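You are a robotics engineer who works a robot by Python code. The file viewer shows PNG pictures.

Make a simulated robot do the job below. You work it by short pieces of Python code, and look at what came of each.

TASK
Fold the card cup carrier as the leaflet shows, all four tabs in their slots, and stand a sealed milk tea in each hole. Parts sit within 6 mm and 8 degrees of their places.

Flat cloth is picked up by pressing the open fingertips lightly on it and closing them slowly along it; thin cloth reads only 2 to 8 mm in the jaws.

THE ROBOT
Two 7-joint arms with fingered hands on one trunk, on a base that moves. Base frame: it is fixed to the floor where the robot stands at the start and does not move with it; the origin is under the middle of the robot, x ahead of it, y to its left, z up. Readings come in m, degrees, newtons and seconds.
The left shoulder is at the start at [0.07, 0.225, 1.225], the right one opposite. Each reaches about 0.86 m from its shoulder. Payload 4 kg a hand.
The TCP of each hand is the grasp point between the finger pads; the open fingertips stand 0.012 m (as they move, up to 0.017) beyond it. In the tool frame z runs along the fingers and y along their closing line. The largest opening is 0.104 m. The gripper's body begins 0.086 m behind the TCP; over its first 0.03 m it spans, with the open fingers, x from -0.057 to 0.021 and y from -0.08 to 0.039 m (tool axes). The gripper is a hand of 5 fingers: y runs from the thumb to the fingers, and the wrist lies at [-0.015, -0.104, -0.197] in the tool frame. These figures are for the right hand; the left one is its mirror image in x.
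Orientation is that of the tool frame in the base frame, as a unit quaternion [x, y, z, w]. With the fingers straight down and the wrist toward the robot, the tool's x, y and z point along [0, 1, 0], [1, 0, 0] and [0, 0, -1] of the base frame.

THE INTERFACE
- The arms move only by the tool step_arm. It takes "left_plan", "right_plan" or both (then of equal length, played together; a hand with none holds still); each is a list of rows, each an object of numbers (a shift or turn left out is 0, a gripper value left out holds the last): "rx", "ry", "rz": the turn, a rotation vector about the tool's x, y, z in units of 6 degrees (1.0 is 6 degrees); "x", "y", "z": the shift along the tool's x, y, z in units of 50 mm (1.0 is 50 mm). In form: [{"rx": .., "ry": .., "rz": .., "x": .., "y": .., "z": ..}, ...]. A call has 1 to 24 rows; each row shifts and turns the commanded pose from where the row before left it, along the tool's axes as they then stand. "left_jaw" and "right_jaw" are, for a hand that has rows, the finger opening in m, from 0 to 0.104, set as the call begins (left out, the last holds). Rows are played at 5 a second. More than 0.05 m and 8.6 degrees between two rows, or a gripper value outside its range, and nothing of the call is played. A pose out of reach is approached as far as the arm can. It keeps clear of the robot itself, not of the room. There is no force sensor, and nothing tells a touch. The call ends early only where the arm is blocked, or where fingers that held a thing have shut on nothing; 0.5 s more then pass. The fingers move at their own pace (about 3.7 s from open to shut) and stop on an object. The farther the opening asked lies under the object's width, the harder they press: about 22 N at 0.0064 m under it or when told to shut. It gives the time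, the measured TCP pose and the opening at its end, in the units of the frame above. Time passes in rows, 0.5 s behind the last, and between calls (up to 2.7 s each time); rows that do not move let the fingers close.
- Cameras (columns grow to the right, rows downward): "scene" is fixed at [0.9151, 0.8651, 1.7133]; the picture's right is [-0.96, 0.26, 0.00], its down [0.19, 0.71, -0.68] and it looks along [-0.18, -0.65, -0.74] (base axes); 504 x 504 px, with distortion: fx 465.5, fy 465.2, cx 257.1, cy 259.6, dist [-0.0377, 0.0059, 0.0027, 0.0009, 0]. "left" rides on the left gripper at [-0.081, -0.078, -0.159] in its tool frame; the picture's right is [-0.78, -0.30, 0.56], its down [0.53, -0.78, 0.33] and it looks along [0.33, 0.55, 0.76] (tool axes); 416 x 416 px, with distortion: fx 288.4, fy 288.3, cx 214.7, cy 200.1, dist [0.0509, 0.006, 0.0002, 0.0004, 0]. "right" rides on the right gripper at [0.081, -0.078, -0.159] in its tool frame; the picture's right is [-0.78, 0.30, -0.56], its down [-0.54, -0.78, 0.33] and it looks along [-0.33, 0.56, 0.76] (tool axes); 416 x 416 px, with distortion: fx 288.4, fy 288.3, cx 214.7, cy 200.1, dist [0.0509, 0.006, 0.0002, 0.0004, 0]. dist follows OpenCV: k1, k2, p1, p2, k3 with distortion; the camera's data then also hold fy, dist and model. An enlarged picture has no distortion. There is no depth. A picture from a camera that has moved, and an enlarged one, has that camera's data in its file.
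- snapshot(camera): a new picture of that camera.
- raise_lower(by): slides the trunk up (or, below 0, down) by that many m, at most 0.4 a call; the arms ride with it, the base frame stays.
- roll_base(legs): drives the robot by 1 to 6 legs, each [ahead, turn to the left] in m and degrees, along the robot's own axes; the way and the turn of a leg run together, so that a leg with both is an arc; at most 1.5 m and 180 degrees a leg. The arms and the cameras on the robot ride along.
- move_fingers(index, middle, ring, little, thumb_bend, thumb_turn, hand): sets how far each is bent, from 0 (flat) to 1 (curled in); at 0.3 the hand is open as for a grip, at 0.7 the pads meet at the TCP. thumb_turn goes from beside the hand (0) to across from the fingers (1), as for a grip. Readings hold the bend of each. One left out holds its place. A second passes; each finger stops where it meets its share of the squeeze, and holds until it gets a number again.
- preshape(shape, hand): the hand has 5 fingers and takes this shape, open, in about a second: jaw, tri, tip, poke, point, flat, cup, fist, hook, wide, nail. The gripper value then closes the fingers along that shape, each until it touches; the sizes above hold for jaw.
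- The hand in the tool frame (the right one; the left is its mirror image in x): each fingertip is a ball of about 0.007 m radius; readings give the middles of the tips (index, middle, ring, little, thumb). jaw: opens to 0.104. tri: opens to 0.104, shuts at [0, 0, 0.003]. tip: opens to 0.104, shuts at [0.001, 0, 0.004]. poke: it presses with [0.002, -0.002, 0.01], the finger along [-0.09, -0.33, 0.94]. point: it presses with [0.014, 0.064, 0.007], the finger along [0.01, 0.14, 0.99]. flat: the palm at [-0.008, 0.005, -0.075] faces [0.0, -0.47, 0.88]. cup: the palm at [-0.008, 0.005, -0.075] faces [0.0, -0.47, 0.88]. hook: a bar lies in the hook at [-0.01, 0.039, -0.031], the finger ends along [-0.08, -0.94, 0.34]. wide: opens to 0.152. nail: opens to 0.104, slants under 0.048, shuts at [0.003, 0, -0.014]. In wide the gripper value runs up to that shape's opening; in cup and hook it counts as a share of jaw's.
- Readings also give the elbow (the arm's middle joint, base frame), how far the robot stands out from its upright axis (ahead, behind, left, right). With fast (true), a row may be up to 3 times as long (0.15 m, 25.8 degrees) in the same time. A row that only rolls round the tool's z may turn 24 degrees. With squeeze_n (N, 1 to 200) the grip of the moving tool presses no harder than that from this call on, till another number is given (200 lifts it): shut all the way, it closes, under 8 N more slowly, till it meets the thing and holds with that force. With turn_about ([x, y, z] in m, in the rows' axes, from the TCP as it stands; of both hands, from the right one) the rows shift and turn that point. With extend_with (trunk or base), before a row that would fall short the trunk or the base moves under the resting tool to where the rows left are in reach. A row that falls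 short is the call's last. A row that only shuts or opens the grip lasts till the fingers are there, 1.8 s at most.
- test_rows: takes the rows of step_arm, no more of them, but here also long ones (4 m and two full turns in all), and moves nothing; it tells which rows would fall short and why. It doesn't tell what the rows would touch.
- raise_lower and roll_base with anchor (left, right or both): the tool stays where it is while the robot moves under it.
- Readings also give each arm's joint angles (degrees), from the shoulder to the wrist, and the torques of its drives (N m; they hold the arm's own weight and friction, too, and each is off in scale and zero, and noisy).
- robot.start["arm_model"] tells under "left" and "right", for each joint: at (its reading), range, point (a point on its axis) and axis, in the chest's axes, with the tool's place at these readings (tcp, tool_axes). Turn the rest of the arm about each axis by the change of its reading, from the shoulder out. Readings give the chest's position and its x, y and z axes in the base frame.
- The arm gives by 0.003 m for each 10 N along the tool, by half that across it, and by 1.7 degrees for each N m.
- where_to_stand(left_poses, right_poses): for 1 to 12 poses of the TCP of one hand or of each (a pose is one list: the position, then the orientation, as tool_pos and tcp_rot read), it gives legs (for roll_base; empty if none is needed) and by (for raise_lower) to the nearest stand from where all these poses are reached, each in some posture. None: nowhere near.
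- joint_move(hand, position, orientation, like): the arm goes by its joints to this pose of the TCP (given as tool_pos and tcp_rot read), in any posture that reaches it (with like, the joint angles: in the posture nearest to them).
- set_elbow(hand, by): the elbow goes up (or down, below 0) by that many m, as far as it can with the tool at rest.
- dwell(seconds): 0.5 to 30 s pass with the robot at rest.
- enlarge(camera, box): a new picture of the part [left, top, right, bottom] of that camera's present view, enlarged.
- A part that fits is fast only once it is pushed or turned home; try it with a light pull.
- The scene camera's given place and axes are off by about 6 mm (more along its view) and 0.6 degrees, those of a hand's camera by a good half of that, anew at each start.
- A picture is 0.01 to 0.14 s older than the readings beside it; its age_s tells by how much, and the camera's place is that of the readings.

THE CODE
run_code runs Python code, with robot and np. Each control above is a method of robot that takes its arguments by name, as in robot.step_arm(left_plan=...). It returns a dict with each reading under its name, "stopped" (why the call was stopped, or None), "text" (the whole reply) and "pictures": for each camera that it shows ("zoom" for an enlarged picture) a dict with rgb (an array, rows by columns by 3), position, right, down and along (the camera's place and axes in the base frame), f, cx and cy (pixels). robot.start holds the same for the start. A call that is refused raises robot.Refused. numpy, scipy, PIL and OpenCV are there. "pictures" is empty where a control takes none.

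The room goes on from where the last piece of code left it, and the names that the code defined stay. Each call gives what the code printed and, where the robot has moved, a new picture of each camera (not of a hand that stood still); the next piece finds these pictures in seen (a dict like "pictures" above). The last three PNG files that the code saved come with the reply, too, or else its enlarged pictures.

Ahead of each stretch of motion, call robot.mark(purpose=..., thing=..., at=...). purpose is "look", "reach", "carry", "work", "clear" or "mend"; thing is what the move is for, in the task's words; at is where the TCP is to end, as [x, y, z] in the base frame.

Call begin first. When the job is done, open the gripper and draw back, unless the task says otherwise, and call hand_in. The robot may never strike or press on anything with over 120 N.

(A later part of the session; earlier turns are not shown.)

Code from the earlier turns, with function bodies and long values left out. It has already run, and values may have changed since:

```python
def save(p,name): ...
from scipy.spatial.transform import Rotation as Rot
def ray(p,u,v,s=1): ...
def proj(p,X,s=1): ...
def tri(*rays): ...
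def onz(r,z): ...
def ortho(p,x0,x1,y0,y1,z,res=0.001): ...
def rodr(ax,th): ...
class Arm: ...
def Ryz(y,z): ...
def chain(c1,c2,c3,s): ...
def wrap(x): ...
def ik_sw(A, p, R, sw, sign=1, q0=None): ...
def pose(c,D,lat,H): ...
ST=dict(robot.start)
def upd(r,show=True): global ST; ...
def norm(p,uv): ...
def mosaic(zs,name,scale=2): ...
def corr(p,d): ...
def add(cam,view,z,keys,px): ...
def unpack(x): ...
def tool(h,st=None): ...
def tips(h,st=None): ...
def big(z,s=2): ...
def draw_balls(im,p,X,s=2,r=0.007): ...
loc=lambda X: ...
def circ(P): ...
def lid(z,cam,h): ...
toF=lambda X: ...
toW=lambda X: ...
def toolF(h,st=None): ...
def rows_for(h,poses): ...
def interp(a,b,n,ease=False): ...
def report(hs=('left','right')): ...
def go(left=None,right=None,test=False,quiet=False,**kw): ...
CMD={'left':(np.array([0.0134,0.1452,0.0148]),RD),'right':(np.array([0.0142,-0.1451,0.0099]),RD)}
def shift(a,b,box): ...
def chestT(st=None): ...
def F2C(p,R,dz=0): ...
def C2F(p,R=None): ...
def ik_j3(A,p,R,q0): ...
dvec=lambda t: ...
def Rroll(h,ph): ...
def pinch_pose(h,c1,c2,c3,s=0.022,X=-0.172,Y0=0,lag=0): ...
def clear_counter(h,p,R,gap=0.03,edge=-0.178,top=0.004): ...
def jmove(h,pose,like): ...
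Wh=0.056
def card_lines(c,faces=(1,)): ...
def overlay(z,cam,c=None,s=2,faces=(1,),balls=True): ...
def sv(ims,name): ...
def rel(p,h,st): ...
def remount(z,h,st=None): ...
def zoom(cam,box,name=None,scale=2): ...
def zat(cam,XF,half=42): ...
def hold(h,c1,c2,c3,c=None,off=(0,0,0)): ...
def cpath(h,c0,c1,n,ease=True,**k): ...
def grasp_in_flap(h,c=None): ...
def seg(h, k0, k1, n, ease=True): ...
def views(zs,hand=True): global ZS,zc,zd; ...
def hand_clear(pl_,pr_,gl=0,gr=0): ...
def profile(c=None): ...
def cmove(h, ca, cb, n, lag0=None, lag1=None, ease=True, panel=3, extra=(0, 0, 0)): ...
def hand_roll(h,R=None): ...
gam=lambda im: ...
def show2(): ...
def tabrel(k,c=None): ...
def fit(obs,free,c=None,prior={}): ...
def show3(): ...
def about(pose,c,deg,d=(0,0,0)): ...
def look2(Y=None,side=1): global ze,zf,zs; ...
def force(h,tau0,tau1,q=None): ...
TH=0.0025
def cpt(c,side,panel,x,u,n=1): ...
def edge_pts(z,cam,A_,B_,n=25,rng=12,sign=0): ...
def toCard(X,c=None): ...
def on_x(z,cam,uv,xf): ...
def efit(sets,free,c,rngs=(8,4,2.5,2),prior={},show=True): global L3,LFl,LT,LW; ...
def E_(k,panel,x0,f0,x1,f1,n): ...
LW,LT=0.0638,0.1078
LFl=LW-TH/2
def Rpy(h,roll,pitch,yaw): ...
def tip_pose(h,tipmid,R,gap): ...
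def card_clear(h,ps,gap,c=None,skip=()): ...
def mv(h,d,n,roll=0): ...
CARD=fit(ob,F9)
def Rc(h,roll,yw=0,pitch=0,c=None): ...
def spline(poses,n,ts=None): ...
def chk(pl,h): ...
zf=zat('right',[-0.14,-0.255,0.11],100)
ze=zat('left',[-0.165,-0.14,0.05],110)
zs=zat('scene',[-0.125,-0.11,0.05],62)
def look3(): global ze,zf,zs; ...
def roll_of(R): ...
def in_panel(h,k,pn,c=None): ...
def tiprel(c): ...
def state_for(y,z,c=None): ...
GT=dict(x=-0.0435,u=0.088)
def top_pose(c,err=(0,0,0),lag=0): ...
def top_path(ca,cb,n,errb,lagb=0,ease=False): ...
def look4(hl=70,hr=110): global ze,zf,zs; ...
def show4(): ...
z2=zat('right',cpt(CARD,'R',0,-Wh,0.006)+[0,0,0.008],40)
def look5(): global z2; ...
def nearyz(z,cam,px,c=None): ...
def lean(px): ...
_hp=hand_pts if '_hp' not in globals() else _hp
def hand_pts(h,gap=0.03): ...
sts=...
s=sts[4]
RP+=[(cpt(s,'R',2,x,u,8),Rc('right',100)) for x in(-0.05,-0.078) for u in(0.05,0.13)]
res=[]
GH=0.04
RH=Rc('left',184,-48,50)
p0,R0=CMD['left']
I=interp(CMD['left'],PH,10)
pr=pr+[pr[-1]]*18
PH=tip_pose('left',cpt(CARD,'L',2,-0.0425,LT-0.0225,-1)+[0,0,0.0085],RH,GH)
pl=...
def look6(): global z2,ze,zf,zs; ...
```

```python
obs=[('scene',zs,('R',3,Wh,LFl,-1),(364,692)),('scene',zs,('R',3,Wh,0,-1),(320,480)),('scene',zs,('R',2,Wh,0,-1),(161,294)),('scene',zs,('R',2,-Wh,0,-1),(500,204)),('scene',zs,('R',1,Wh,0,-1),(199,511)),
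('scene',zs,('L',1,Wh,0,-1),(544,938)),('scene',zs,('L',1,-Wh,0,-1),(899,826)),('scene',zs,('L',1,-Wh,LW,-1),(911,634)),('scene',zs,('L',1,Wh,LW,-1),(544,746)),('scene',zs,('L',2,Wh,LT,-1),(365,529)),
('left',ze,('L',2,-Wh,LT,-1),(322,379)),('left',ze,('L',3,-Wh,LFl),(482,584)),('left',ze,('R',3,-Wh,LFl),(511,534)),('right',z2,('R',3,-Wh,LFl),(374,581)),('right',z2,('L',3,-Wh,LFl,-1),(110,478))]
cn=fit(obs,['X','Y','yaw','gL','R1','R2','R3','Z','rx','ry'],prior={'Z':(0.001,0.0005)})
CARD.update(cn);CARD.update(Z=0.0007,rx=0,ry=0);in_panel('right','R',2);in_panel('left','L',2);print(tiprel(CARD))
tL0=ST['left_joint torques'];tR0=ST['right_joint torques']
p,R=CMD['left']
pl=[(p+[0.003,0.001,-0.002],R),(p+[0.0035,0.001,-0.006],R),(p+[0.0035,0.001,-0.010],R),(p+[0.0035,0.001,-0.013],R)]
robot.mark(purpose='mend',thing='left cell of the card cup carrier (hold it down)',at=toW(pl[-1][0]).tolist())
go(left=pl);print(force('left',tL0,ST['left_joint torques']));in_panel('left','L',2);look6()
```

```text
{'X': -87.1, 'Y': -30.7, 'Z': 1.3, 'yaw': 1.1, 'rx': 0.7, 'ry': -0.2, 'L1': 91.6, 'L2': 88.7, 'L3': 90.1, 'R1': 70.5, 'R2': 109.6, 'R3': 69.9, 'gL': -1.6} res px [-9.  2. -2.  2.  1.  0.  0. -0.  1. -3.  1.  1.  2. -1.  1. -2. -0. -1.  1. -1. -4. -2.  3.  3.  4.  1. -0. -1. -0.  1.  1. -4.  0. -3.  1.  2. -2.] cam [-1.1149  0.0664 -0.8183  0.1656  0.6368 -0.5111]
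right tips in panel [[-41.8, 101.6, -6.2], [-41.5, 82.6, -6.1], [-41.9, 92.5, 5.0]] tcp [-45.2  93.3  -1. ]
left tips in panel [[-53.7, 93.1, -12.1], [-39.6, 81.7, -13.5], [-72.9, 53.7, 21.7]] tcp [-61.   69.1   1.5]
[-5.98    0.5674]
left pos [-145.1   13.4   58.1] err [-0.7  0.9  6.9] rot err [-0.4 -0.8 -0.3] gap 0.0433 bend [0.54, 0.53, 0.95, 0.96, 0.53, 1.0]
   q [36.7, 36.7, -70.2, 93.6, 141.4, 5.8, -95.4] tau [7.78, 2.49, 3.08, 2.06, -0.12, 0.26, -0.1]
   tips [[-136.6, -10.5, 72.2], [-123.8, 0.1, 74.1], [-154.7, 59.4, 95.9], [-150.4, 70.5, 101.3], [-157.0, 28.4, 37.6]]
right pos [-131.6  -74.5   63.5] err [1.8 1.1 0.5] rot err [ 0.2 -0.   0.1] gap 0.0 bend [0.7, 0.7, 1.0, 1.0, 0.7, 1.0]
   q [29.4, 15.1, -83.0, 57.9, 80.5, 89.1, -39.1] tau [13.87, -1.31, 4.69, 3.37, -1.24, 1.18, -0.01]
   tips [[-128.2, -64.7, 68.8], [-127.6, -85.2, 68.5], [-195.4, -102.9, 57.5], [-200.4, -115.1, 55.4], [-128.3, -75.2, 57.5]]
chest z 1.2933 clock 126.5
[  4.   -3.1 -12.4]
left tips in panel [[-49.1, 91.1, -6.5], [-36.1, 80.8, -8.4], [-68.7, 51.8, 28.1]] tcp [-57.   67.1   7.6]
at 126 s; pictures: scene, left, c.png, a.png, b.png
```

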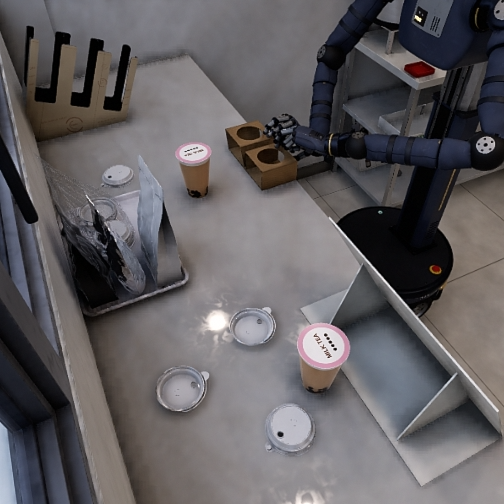

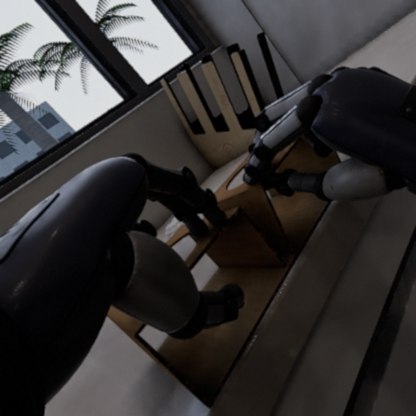

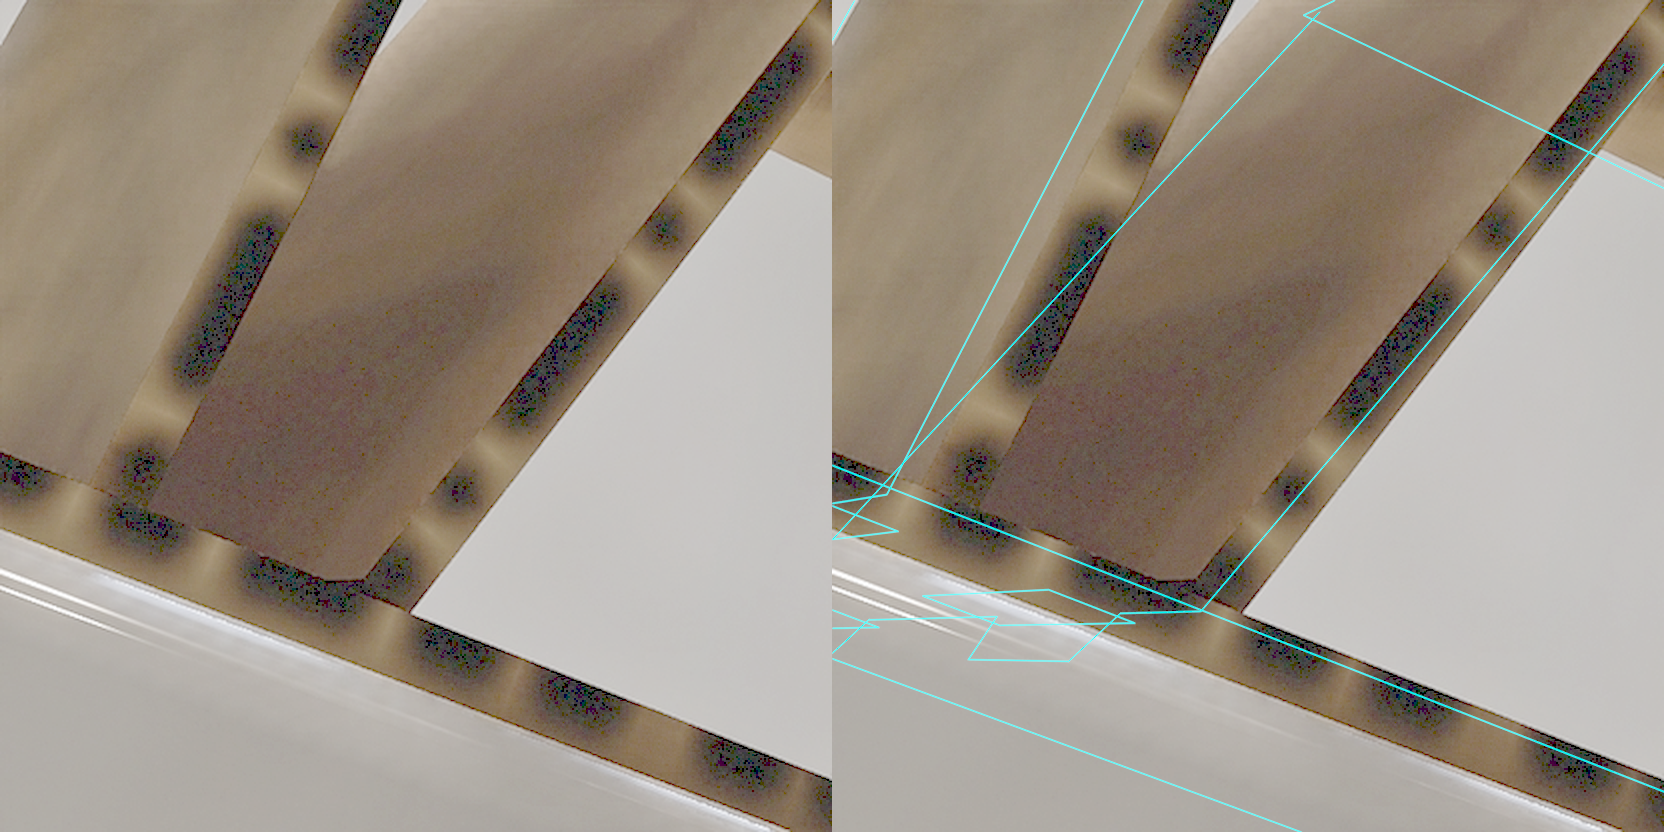

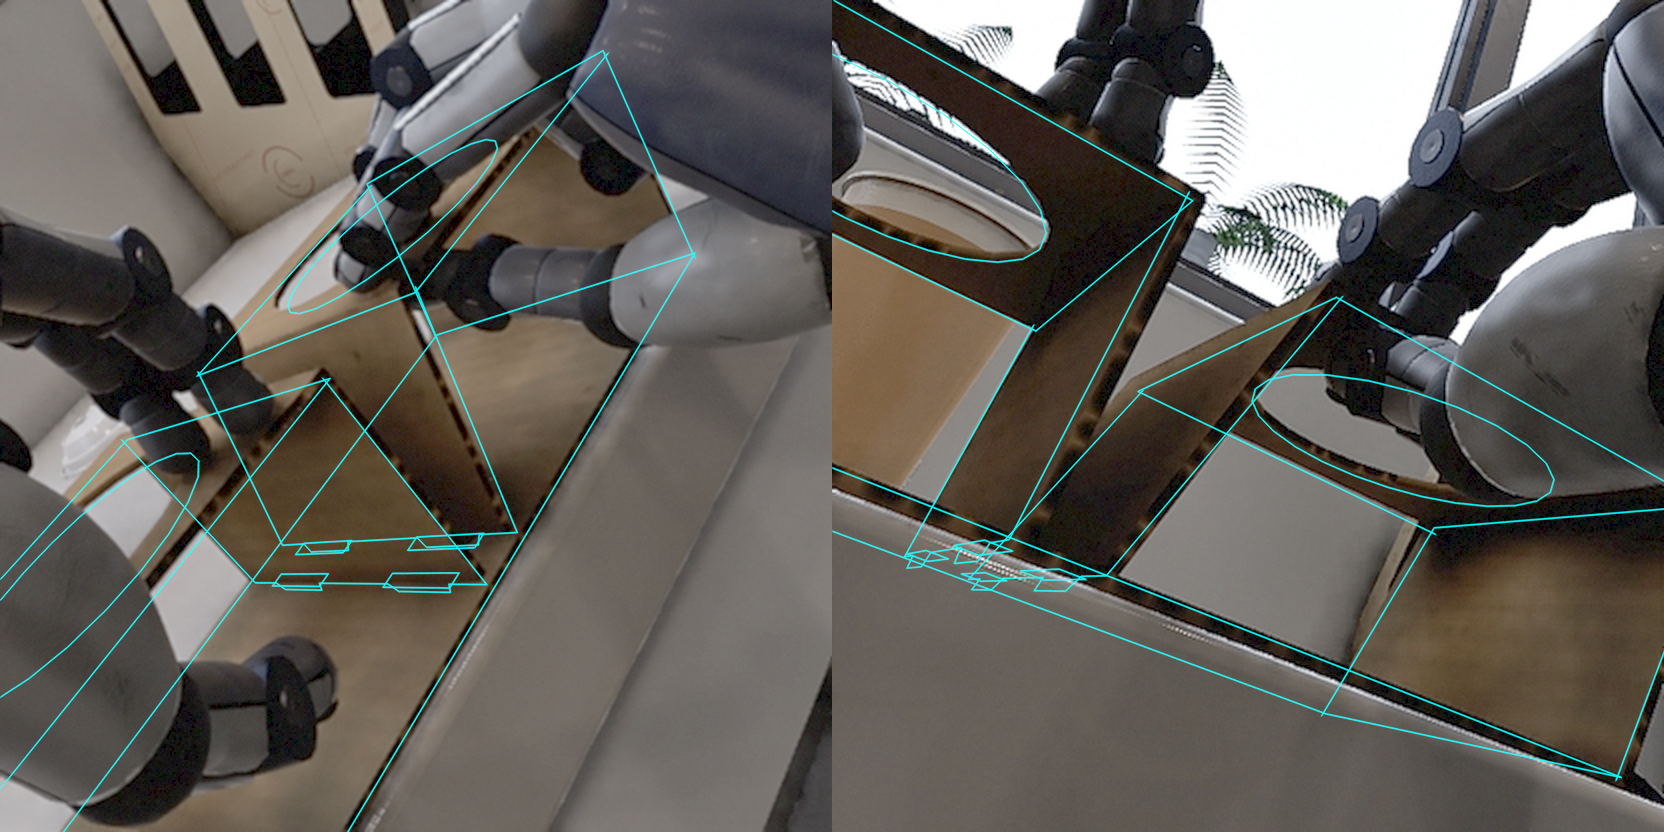

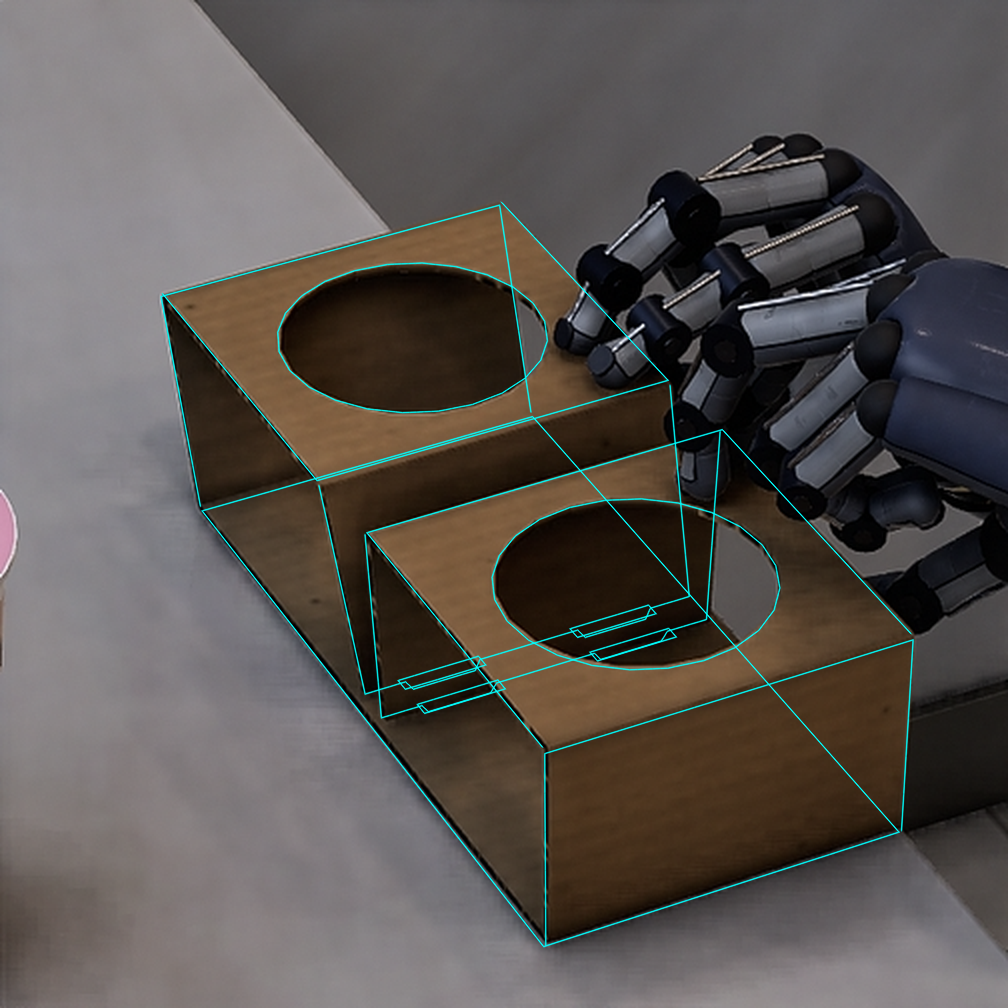

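```python
GT.update(u=0.093,x=-0.0445)
CARD.update(Y=-0.0318,R3=71,R2=108.3,R1=72.5);print(tiprel(CARD))
ca=dict(CARD);cb=state_for(-5.5,12)
e0=top_pose(ca)[0]-CMD['right'][0];print(e0)
pr=top_path(ca,cb,4,e0,lagb=0);print(pr[-1][0]-CMD['right'][0])
robot.mark(purpose='mend',thing='right tabs of the card cup carrier (pull out, locked askew)',at=toW(pr[-1][0]).tolist())
tR0=ST['right_joint torques']
go(right=pr);print(force('right',tR0,ST['right_joint torques']));CARD.update(cb);look6()
```

```text
[-6.7182  0.8104]
[0.0026 0.001  0.0004]
[ 0.0001 -0.0046  0.0075]
left pos [-146.3   12.3   57.6] err [-2.  -0.2  6.4] rot err [-0.6 -0.6  0.1] gap 0.0414 bend [0.54, 0.54, 0.95, 0.96, 0.53, 1.0]
   q [36.6, 36.6, -70.1, 93.8, 141.5, 6.3, -95.2] tau [7.88, 3.21, 2.24, 1.52, 0.01, 0.49, -0.06]
   tips [[-137.1, -10.2, 72.1], [-124.0, -0.4, 73.6], [-156.1, 58.4, 95.2], [-151.9, 69.5, 100.6], [-158.4, 27.1, 37.1]]
right pos [-132.   -78.9   72.8] err [1.2 1.4 2.3] rot err [-0.   0.1  0.1] gap 0.0 bend [0.7, 0.71, 1.0, 1.0, 0.7, 1.0]
   q [28.7, 15.3, -81.1, 60.5, 81.9, 89.8, -38.7] tau [11.5, -0.48, 4.32, 2.88, -1.0, 0.86, -0.12]
   tips [[-128.6, -67.2, 78.8], [-128.7, -90.5, 76.3], [-196.6, -105.1, 65.1], [-202.0, -116.9, 62.1], [-129.7, -78.3, 65.5]]
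chest z 1.2932 clock 127.8
[-2.2 -1.1 -2.8]
at 128 s; pictures: scene, right, c.png, a.png, b.png
```

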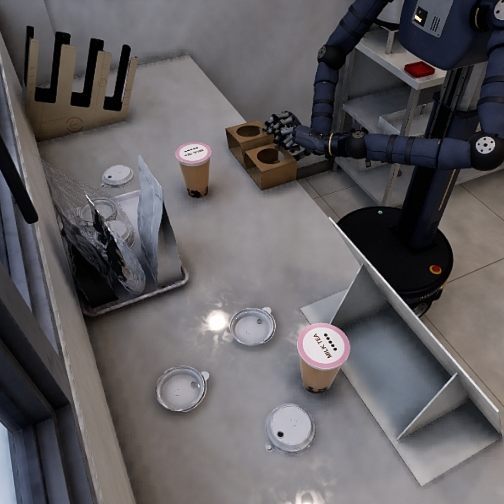

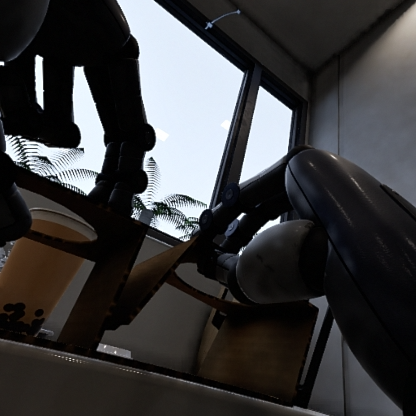

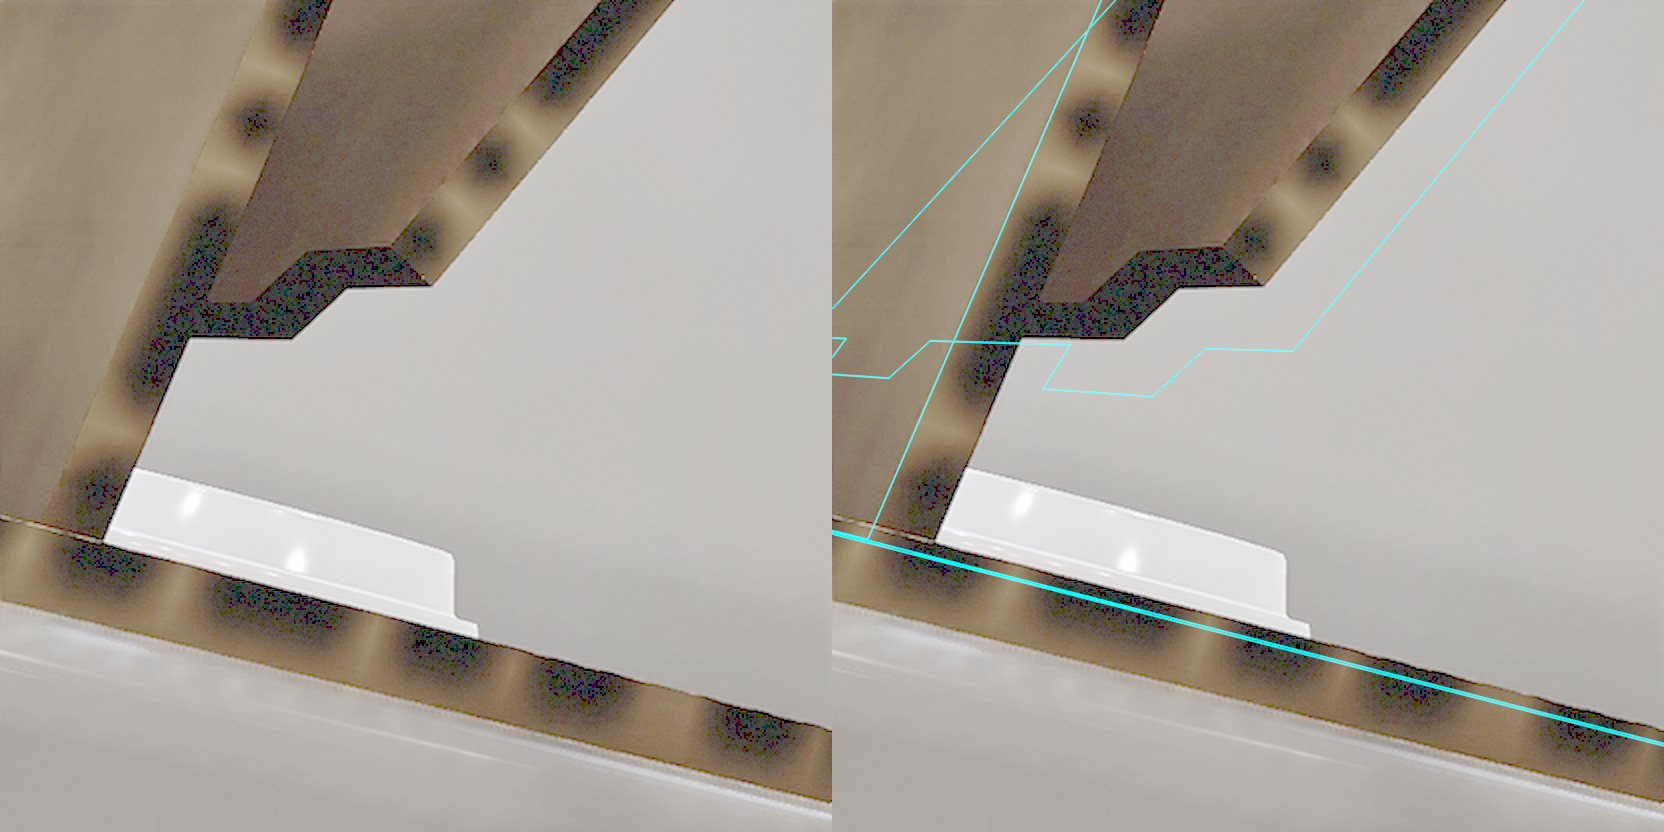

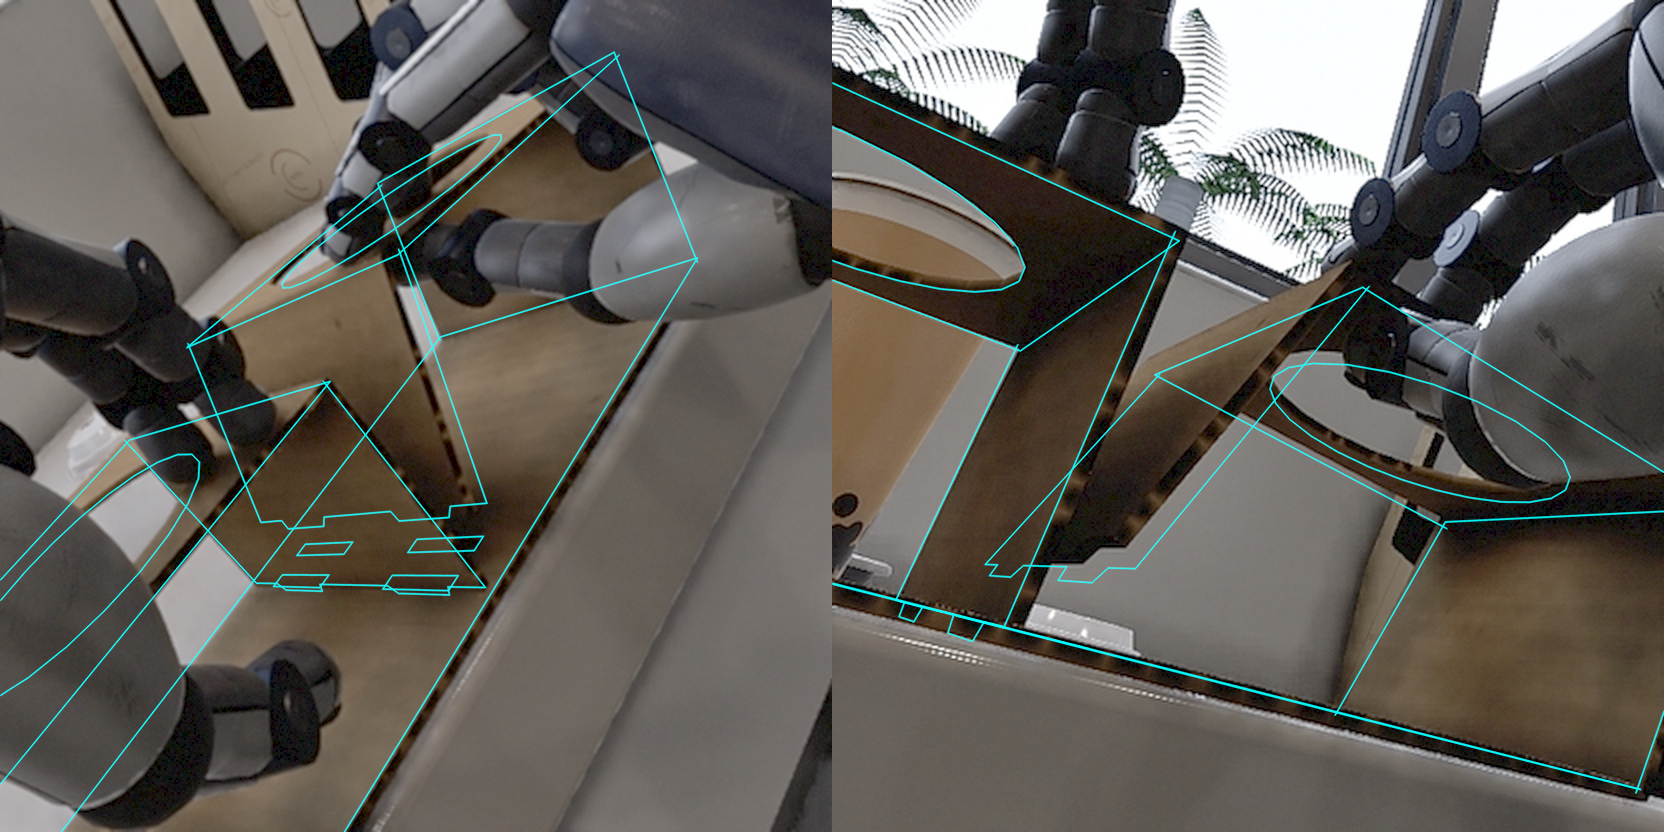

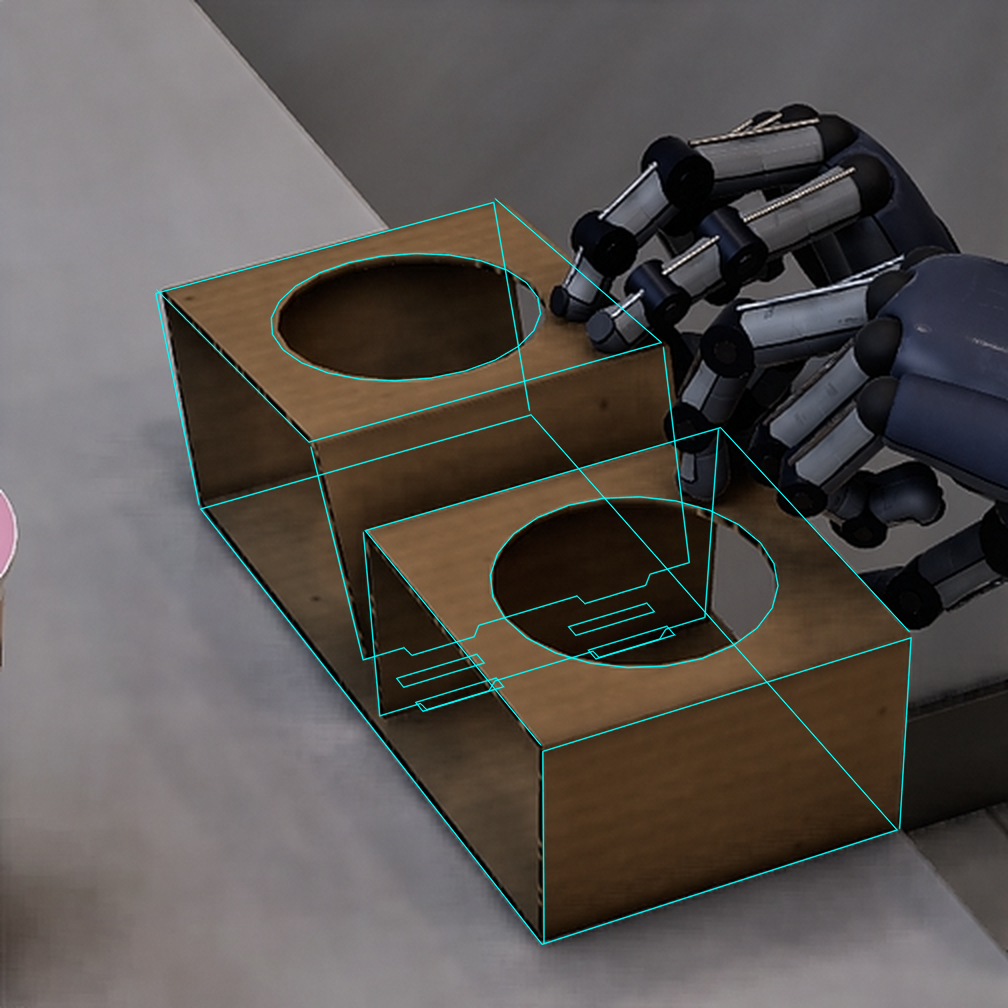

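```python
ca=dict(CARD);cb={**ca,'R3':36,'R2':61,'R1':73.5}
pr=top_path(ca,cb,10,(0.003,0.001,0));chk(pr,'right')
print([hand_clear(toolF('left'),b,GH,0)[0] for b in pr],[tiprel({**ca,'R3':ca['R3']+(36-ca['R3'])*s,'R2':ca['R2']+(61-ca['R2'])*s}).round() for s in(0.1,0.2,0.3,0.4,0.6)])
def tp(c,x,u,n,droll=0): return (cpt(c,'R',2,x,u,n/(TH/2))-np.array([0.002,0.001,0]),Rc('right',c['R2']+c['R3']+droll,c=c))
p2=[pr[-1]]*2+spline([pr[-1],tp(cb,-0.072,0.094,0.001),tp(cb,-0.077,0.115,0.006),tp(cb,-0.072,LT+0.030,0.012)],6,[0,2.2,4,6])
print([card_clear('right',b,0.03,cb)[0] for b in p2],[hand_clear(toolF('left'),b,GH,0.03)[0] for b in p2])
r=go(right=pr+p2,test=True)
if 'every row is in reach' in r['text']:
    robot.mark(purpose='mend',thing='right end flap of the card cup carrier (crease harder)',at=toW(p2[-1][0]).tolist())
    go(right=pr,quiet=True);go(right=p2,right_jaw=0.03);CARD.update(cb);look3()
```

```text
right max step mm 0.0143 deg 7.7
[0.049, 0.053, 0.04, 0.035, 0.039, 0.053, 0.072, 0.079, 0.083, 0.09] [array([-3., 29.]), array([-4., 46.]), array([-7., 63.]), array([-12.,  80.]), array([-29., 112.])]
[(0.0113, 'R3', 2), (0.0113, 'R3', 2), (0.0116, 'R3', 2), (0.0154, 'R3', 2), (0.0142, 'R3', 2), (0.012, 'R3', 2), (0.0123, 'R3', 2), (0.0152, 'R3', 2)] [0.09, 0.09, 0.092, 0.093, 0.091, 0.086, 0.081, 0.077]
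every row is in reach
right fingertips at the last pose, as now bent (base frame): [[0.557, -0.404, 1.047], [0.557, -0.407, 1.024], [0.488, -0.412, 1.009], [0.484, -0.414, 0.997], [0.554, -0.394, 1.034]]
left pos [-146.2   11.2   59.3] err [-1.8 -1.3  8.1] rot err [-0.6 -0.7  0.1] gap 0.0425 bend [0.55, 0.54, 0.95, 0.96, 0.53, 1.0]
   q [36.8, 36.6, -70.3, 93.8, 141.6, 6.4, -95.2] tau [6.72, 3.47, 1.95, 1.18, -0.01, 0.25, -0.04]
   tips [[-138.2, -12.0, 74.9], [-124.1, -0.0, 74.6], [-156.1, 57.3, 96.9], [-151.9, 68.5, 102.3], [-158.3, 26.1, 38.8]]
right pos [-156.  -168.5  176.6] err [2.4 2.8 1.8] rot err [-0.  -0.  -0.1] gap 0.0291 bend [0.59, 0.58, 0.95, 0.96, 0.59, 1.0]
   q [19.7, 22.7, -59.3, 103.7, 113.8, 95.2, -10.0] tau [11.46, 0.2, 5.28, 3.83, -1.11, -0.1, -0.13]
   tips [[-151.5, -189.0, 187.2], [-151.9, -191.0, 170.8], [-212.7, -165.0, 150.5], [-218.7, -166.7, 139.1], [-153.5, -145.1, 173.9]]
chest z 1.2929 clock 134.0
at 134 s; pictures: scene, right, a.png, b.png
```

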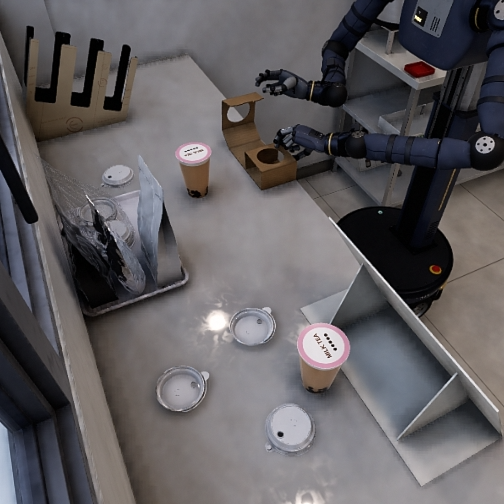

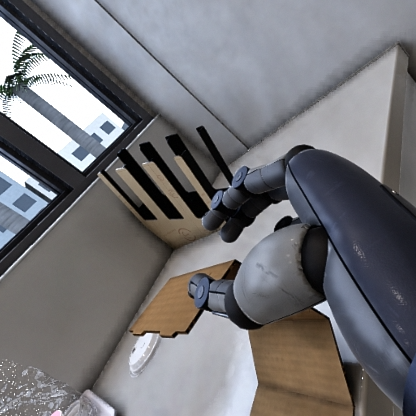

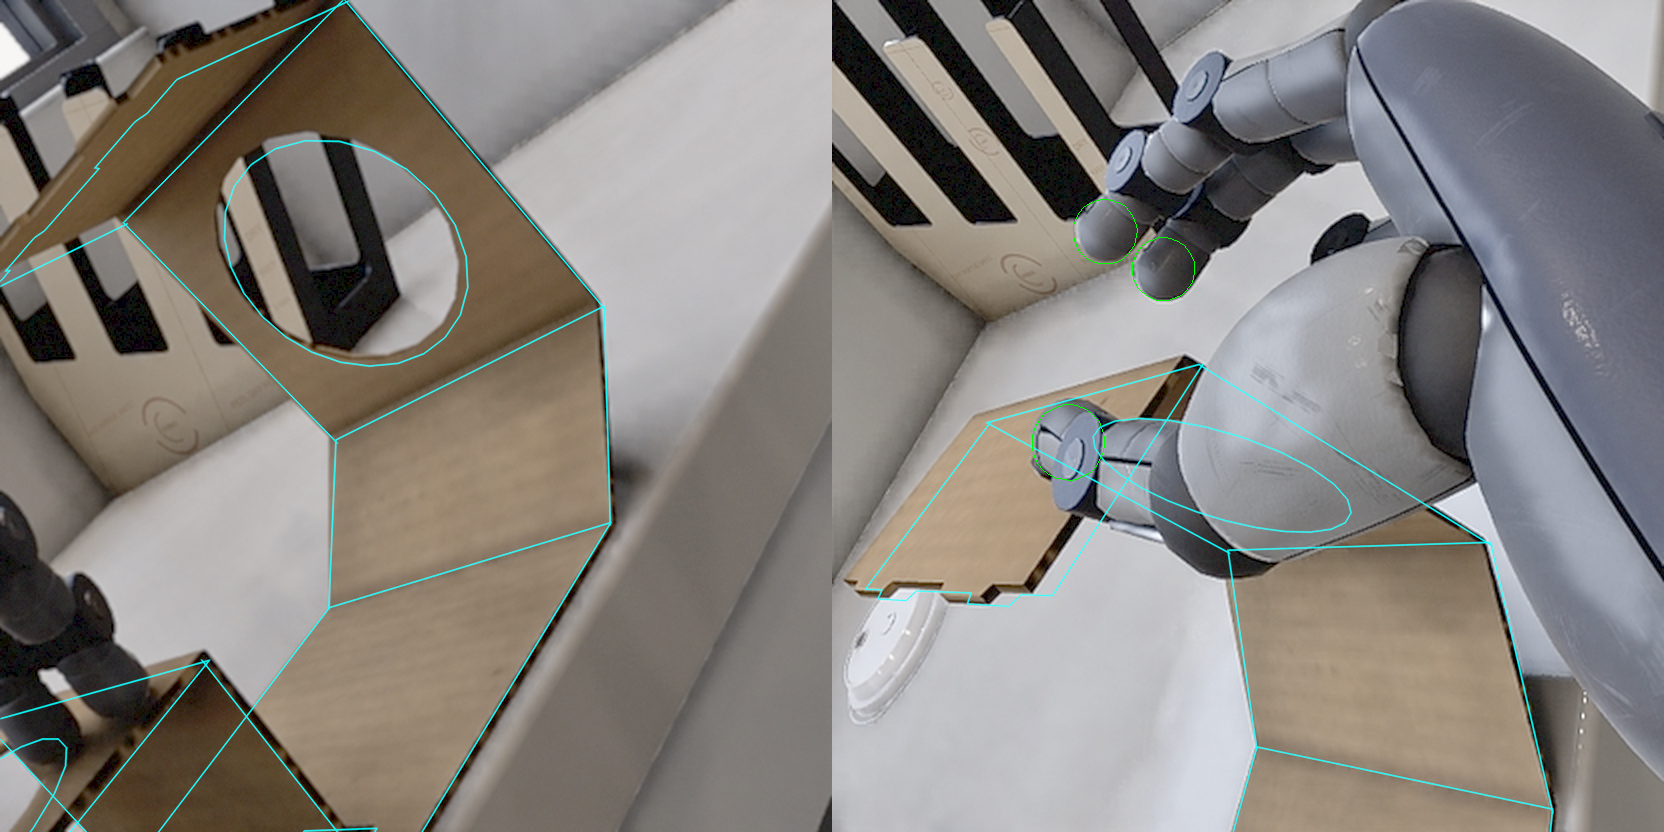

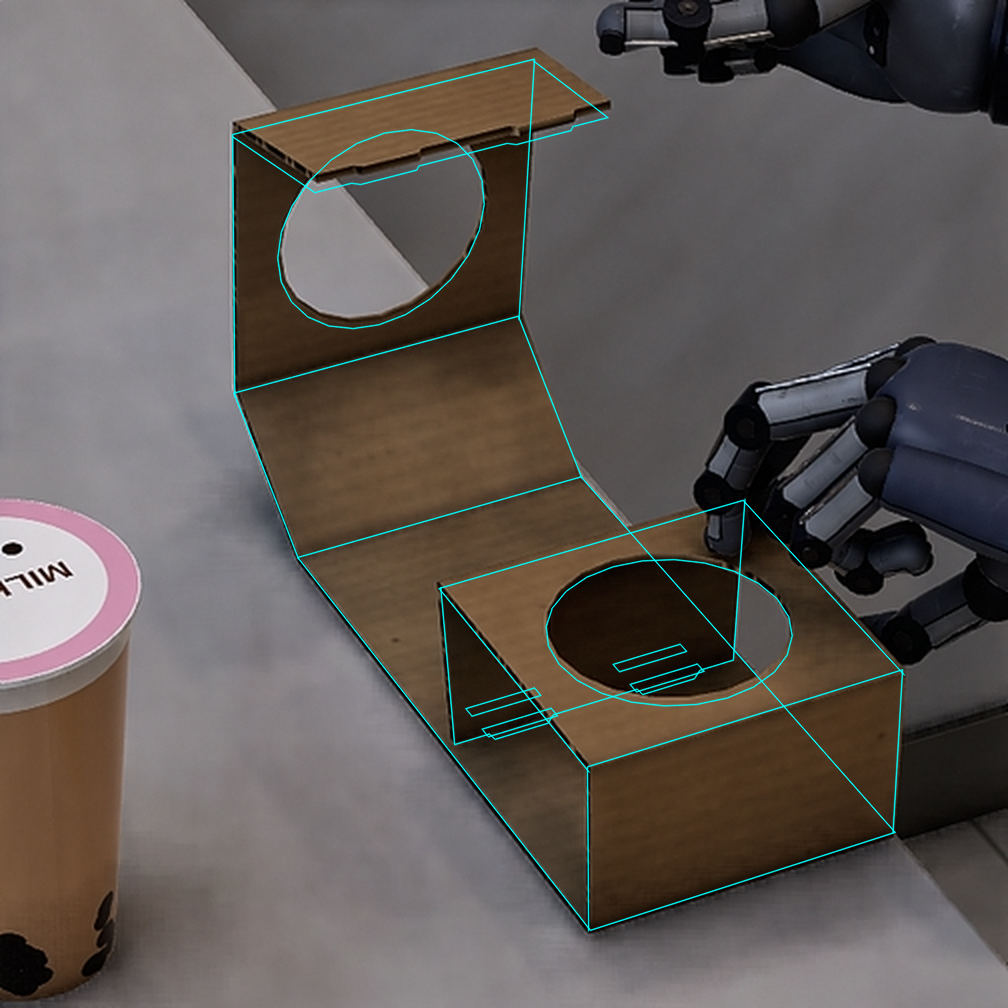

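```python
CARD.update(R3=36.7,R2=60.5,R1=72.5);cb=dict(CARD)
p3=spline([CMD['right'],tp(cb,-0.052,LT+0.026,0.012),tp(cb,-0.049,LT+0.005,0.012),tp(cb,-0.049,LT-0.026,0.012)],6,[0,2,3.6,6])
robot.mark(purpose='work',thing='right end flap of the card cup carrier (crease harder)',at=toW(p3[-1][0]).tolist())
go(right=p3);CARD.update(R1=138);in_panel('right','R',2)
def look7():
    global zs,ze,zf
    m=cpt(CARD,'R',2,-0.05,LT*0.65,8)
    zf=zat('right',m,110);ze=zat('left',m,85);zs=zat('scene',cpt(CARD,'R',2,-0.01,LT*0.55,8),32)
    sv([gam(overlay(ze,'left',balls=False)),gam(overlay(zf,'right'))],'a.png');sv([overlay(zs,'scene',balls=False)],'b.png')
look7()
```

```text
left pos [-145.9   11.4   59.3] err [-1.6 -1.1  8.1] rot err [-0.6 -0.8  0.3] gap 0.0425 bend [0.55, 0.54, 0.95, 0.96, 0.53, 1.0]
   q [36.9, 36.6, -70.3, 93.8, 141.6, 6.5, -95.2] tau [6.66, 3.41, 1.75, 1.28, -0.01, 0.16, -0.07]
   tips [[-138.0, -11.8, 75.0], [-123.8, 0.2, 74.6], [-156.0, 57.4, 96.9], [-151.9, 68.6, 102.3], [-158.0, 26.2, 38.8]]
right pos [-133.5 -175.3  118.9] err [ 1.8  1.5 -0.8] rot err [ 0.2 -0.3  0. ] gap 0.0303 bend [0.59, 0.58, 0.95, 0.96, 0.58, 1.0]
   q [19.9, 20.5, -59.6, 90.7, 113.3, 90.9, 0.3] tau [11.18, 0.29, 4.85, 3.18, -0.76, 0.18, -0.23]
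   tips [[-129.0, -195.9, 129.5], [-129.3, -197.8, 113.1], [-190.0, -171.9, 92.6], [-196.0, -173.6, 81.1], [-130.1, -152.7, 117.5]]
chest z 1.2928 clock 135.7
right tips in panel [[-45.1, 89.0, -9.2], [-45.5, 72.5, -9.0], [-45.4, 82.4, 35.2]] tcp [-49.2  81.   12.6]
at 136 s; pictures: scene, right, a.png, b.png
```

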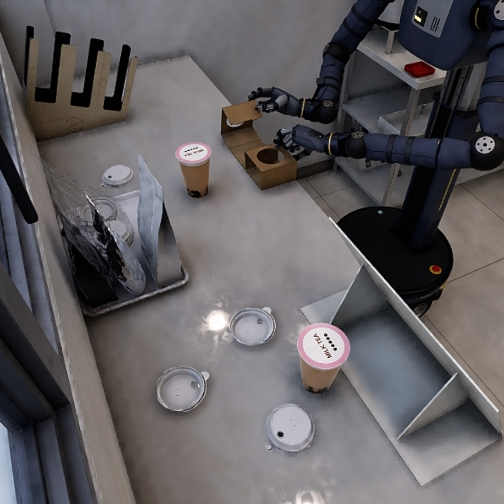

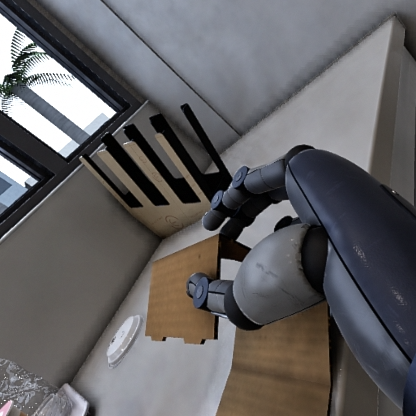

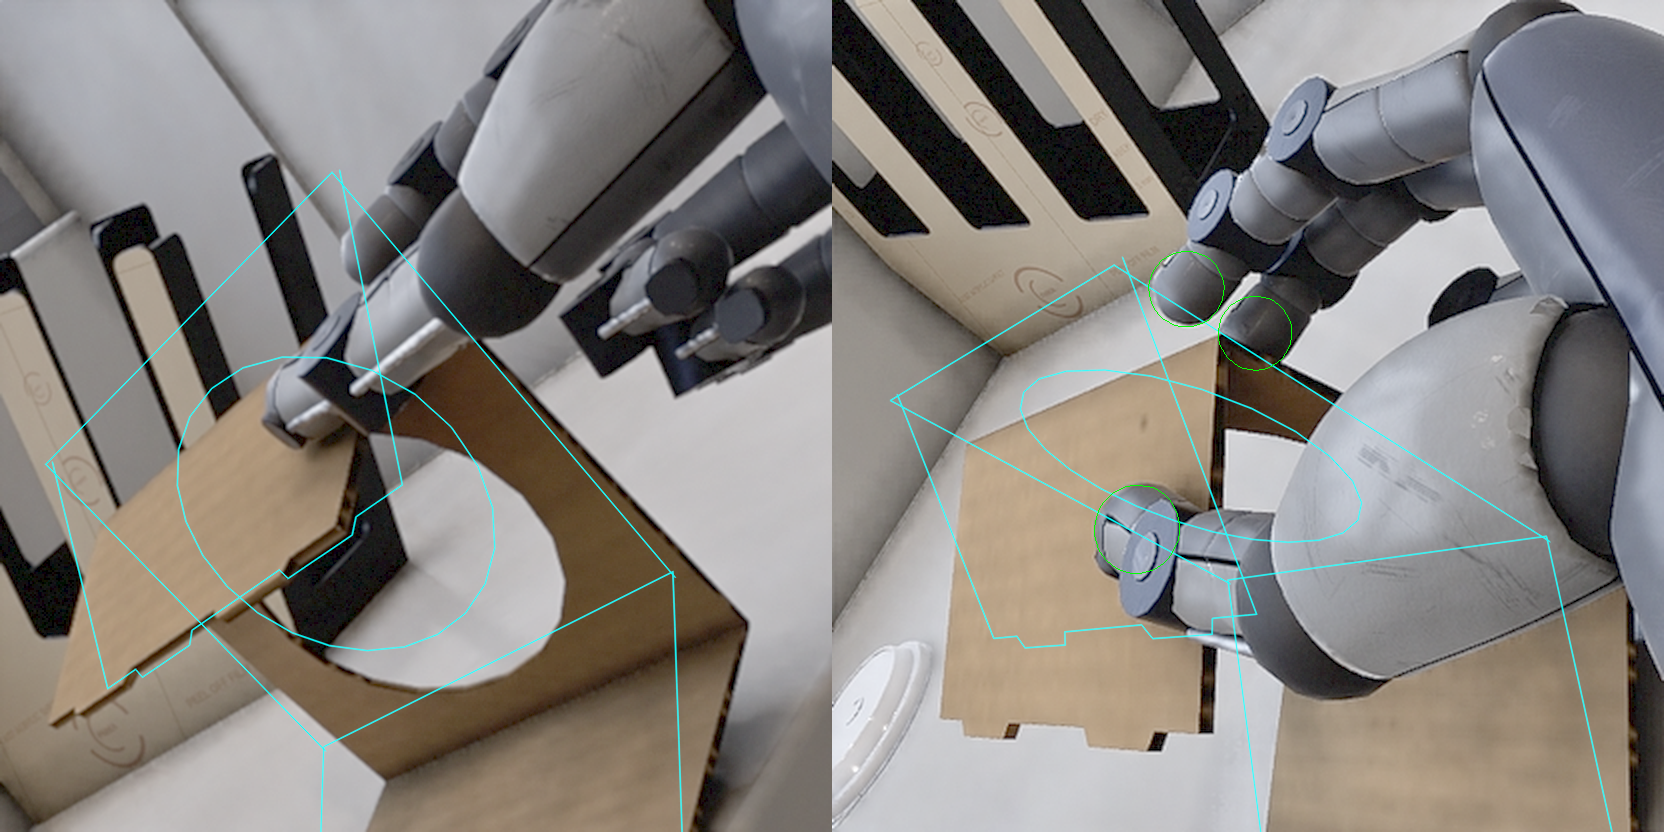

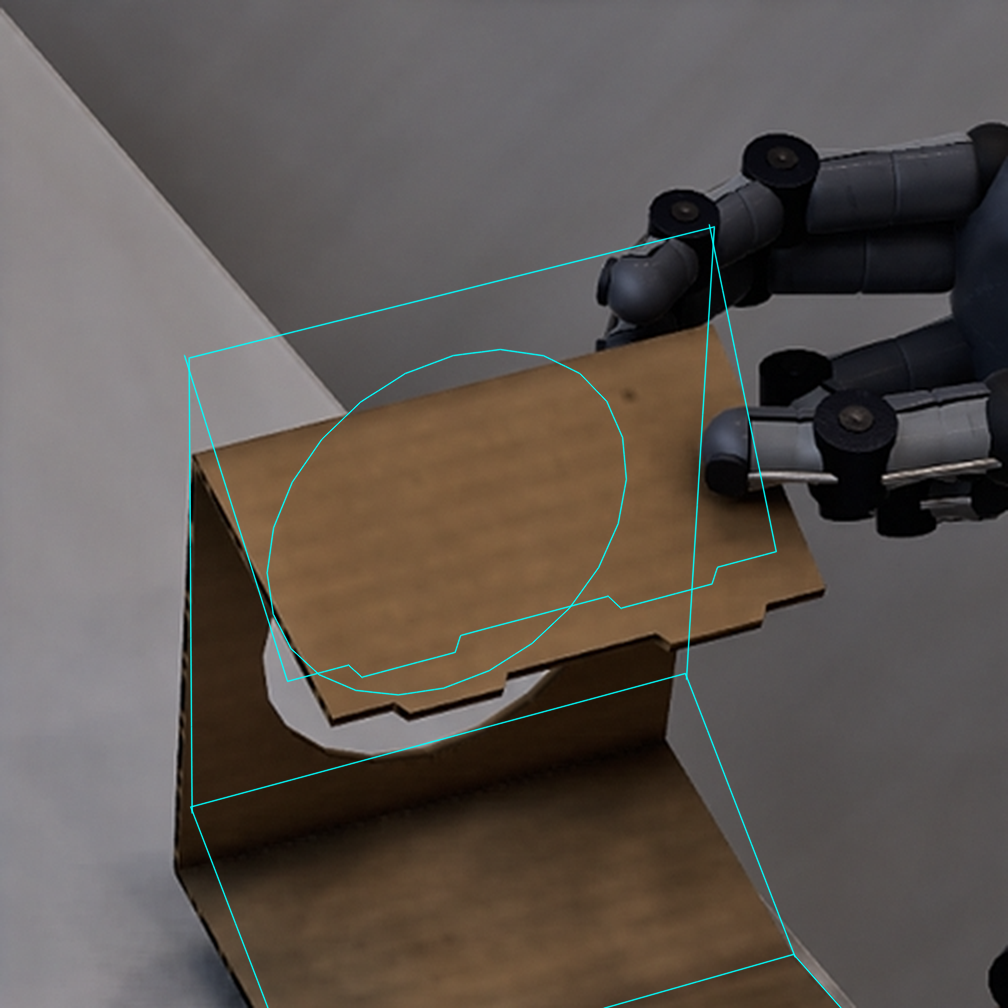

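```python
obs=[('scene',zs,('R',3,Wh,LFl,-1),(334,720)),('scene',zs,('R',3,-Wh,LFl,-1),(826,588)),('scene',zs,('R',3,Wh,0,-1),(195,454)),('scene',zs,('R',3,-Wh,0,-1),(714,322)),('scene',zs,('R',2,Wh,0),(178,868)),('scene',zs,('R',2,-Wh,0),(665,740)),
('left',ze,('R',2,-Wh,0),(745,622)),('left',ze,('R',2,Wh,0),(386,780)),('left',ze,('R',3,-Wh,LFl,-1),(334,526)),('left',ze,('R',3,Wh,LFl,-1),(50,722)),
('right',zf,('R',3,-Wh,0,-1),(1220-832,336)),('right',zf,('R',3,Wh,0,-1),(967-832,443)),('right',zf,('R',3,Wh,LFl,-1),(940-832,718)),('right',zf,('R',3,-Wh,LFl,-1),(1198-832,733))]
cn=fit(obs,['X','Y','yaw','R1','R2','R3'],prior={'Y':(-0.0318,0.001),'yaw':(1.1,0.5)});CARD.update(cn);in_panel('right','R',2)
cb={**CARD,'R3':0,'R2':96,'R1':146}
P=tp(cb,-0.049,LT-0.039,0.012);print(P[0],CMD['right'][0],card_clear('right',P,0.03,cb,skip=(0,1,2)),hand_clear(toolF('left'),P,GH,0.03))
go(right=interp(CMD['right'],P,5,True));CARD.update(cb);in_panel('right','R',2);look7()
```

```text
{'X': -86.6, 'Y': -33.4, 'Z': 0.7, 'yaw': 0.7, 'rx': 0, 'ry': 0, 'L1': 91.6, 'L2': 88.7, 'L3': 90.1, 'R1': 102.8, 'R2': 87.2, 'R3': 15.8, 'gL': -1.6} res px [-17.   2.  14.  -3.  -1.  -0.   0.   2.  -1.   2.   1.  -1.   0.   1.   3.  -0.   6.  -5.  -9.   7.  -4.  -1.   0.  -1.  -6.  -2.   6.   2.  -3.
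  -2.  -5.  -0.  -2.  -1.   1.   2.] cam [-1.4629 -0.1039 -0.6524 -0.3704  0.2693  0.7255]
right tips in panel [[-44.3, 110.3, -11.7], [-44.6, 93.9, -9.8], [-45.0, 108.4, 33.2]] tcp [-48.6 104.7  10.8]
[-0.1357 -0.1938  0.0691] [-0.1353 -0.1769  0.1197] ((0.0071, 'R3', 10), (0.0266, 8)) (0.111, (np.int64(20), np.int64(19)))
left pos [-144.5   12.6   58.9] err [-0.2  0.2  7.7] rot err [-0.6 -0.7  0.1] gap 0.0424 bend [0.55, 0.55, 0.95, 0.96, 0.53, 1.0]
   q [36.8, 36.5, -70.2, 93.7, 141.5, 6.4, -95.2] tau [6.68, 2.96, 0.98, 1.08, 0.05, -0.02, -0.01]
   tips [[-136.6, -10.6, 74.5], [-123.6, 0.3, 74.0], [-154.4, 58.7, 96.5], [-150.2, 69.9, 101.9], [-156.6, 27.5, 38.4]]
right pos [-133.7 -191.4   68.9] err [ 2.   2.5 -0.2] rot err [-0.   0.1  0. ] gap 0.0285 bend [0.58, 0.58, 0.95, 0.96, 0.59, 1.0]
   q [18.7, 19.9, -60.1, 81.7, 112.9, 88.5, 9.7] tau [10.14, 1.3, 4.96, 3.19, -0.71, 0.2, -0.27]
   tips [[-129.3, -212.1, 79.1], [-129.7, -213.8, 62.7], [-190.4, -187.1, 43.0], [-196.5, -188.6, 31.6], [-131.3, -168.9, 66.8]]
chest z 1.2933 clock 137.2
right tips in panel [[-44.8, 76.7, -8.3], [-45.3, 60.2, -8.2], [-46.3, 69.0, 36.0]] tcp [-49.   68.7  13.5]
at 137 s; pictures: scene, right, a.png, b.png
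```

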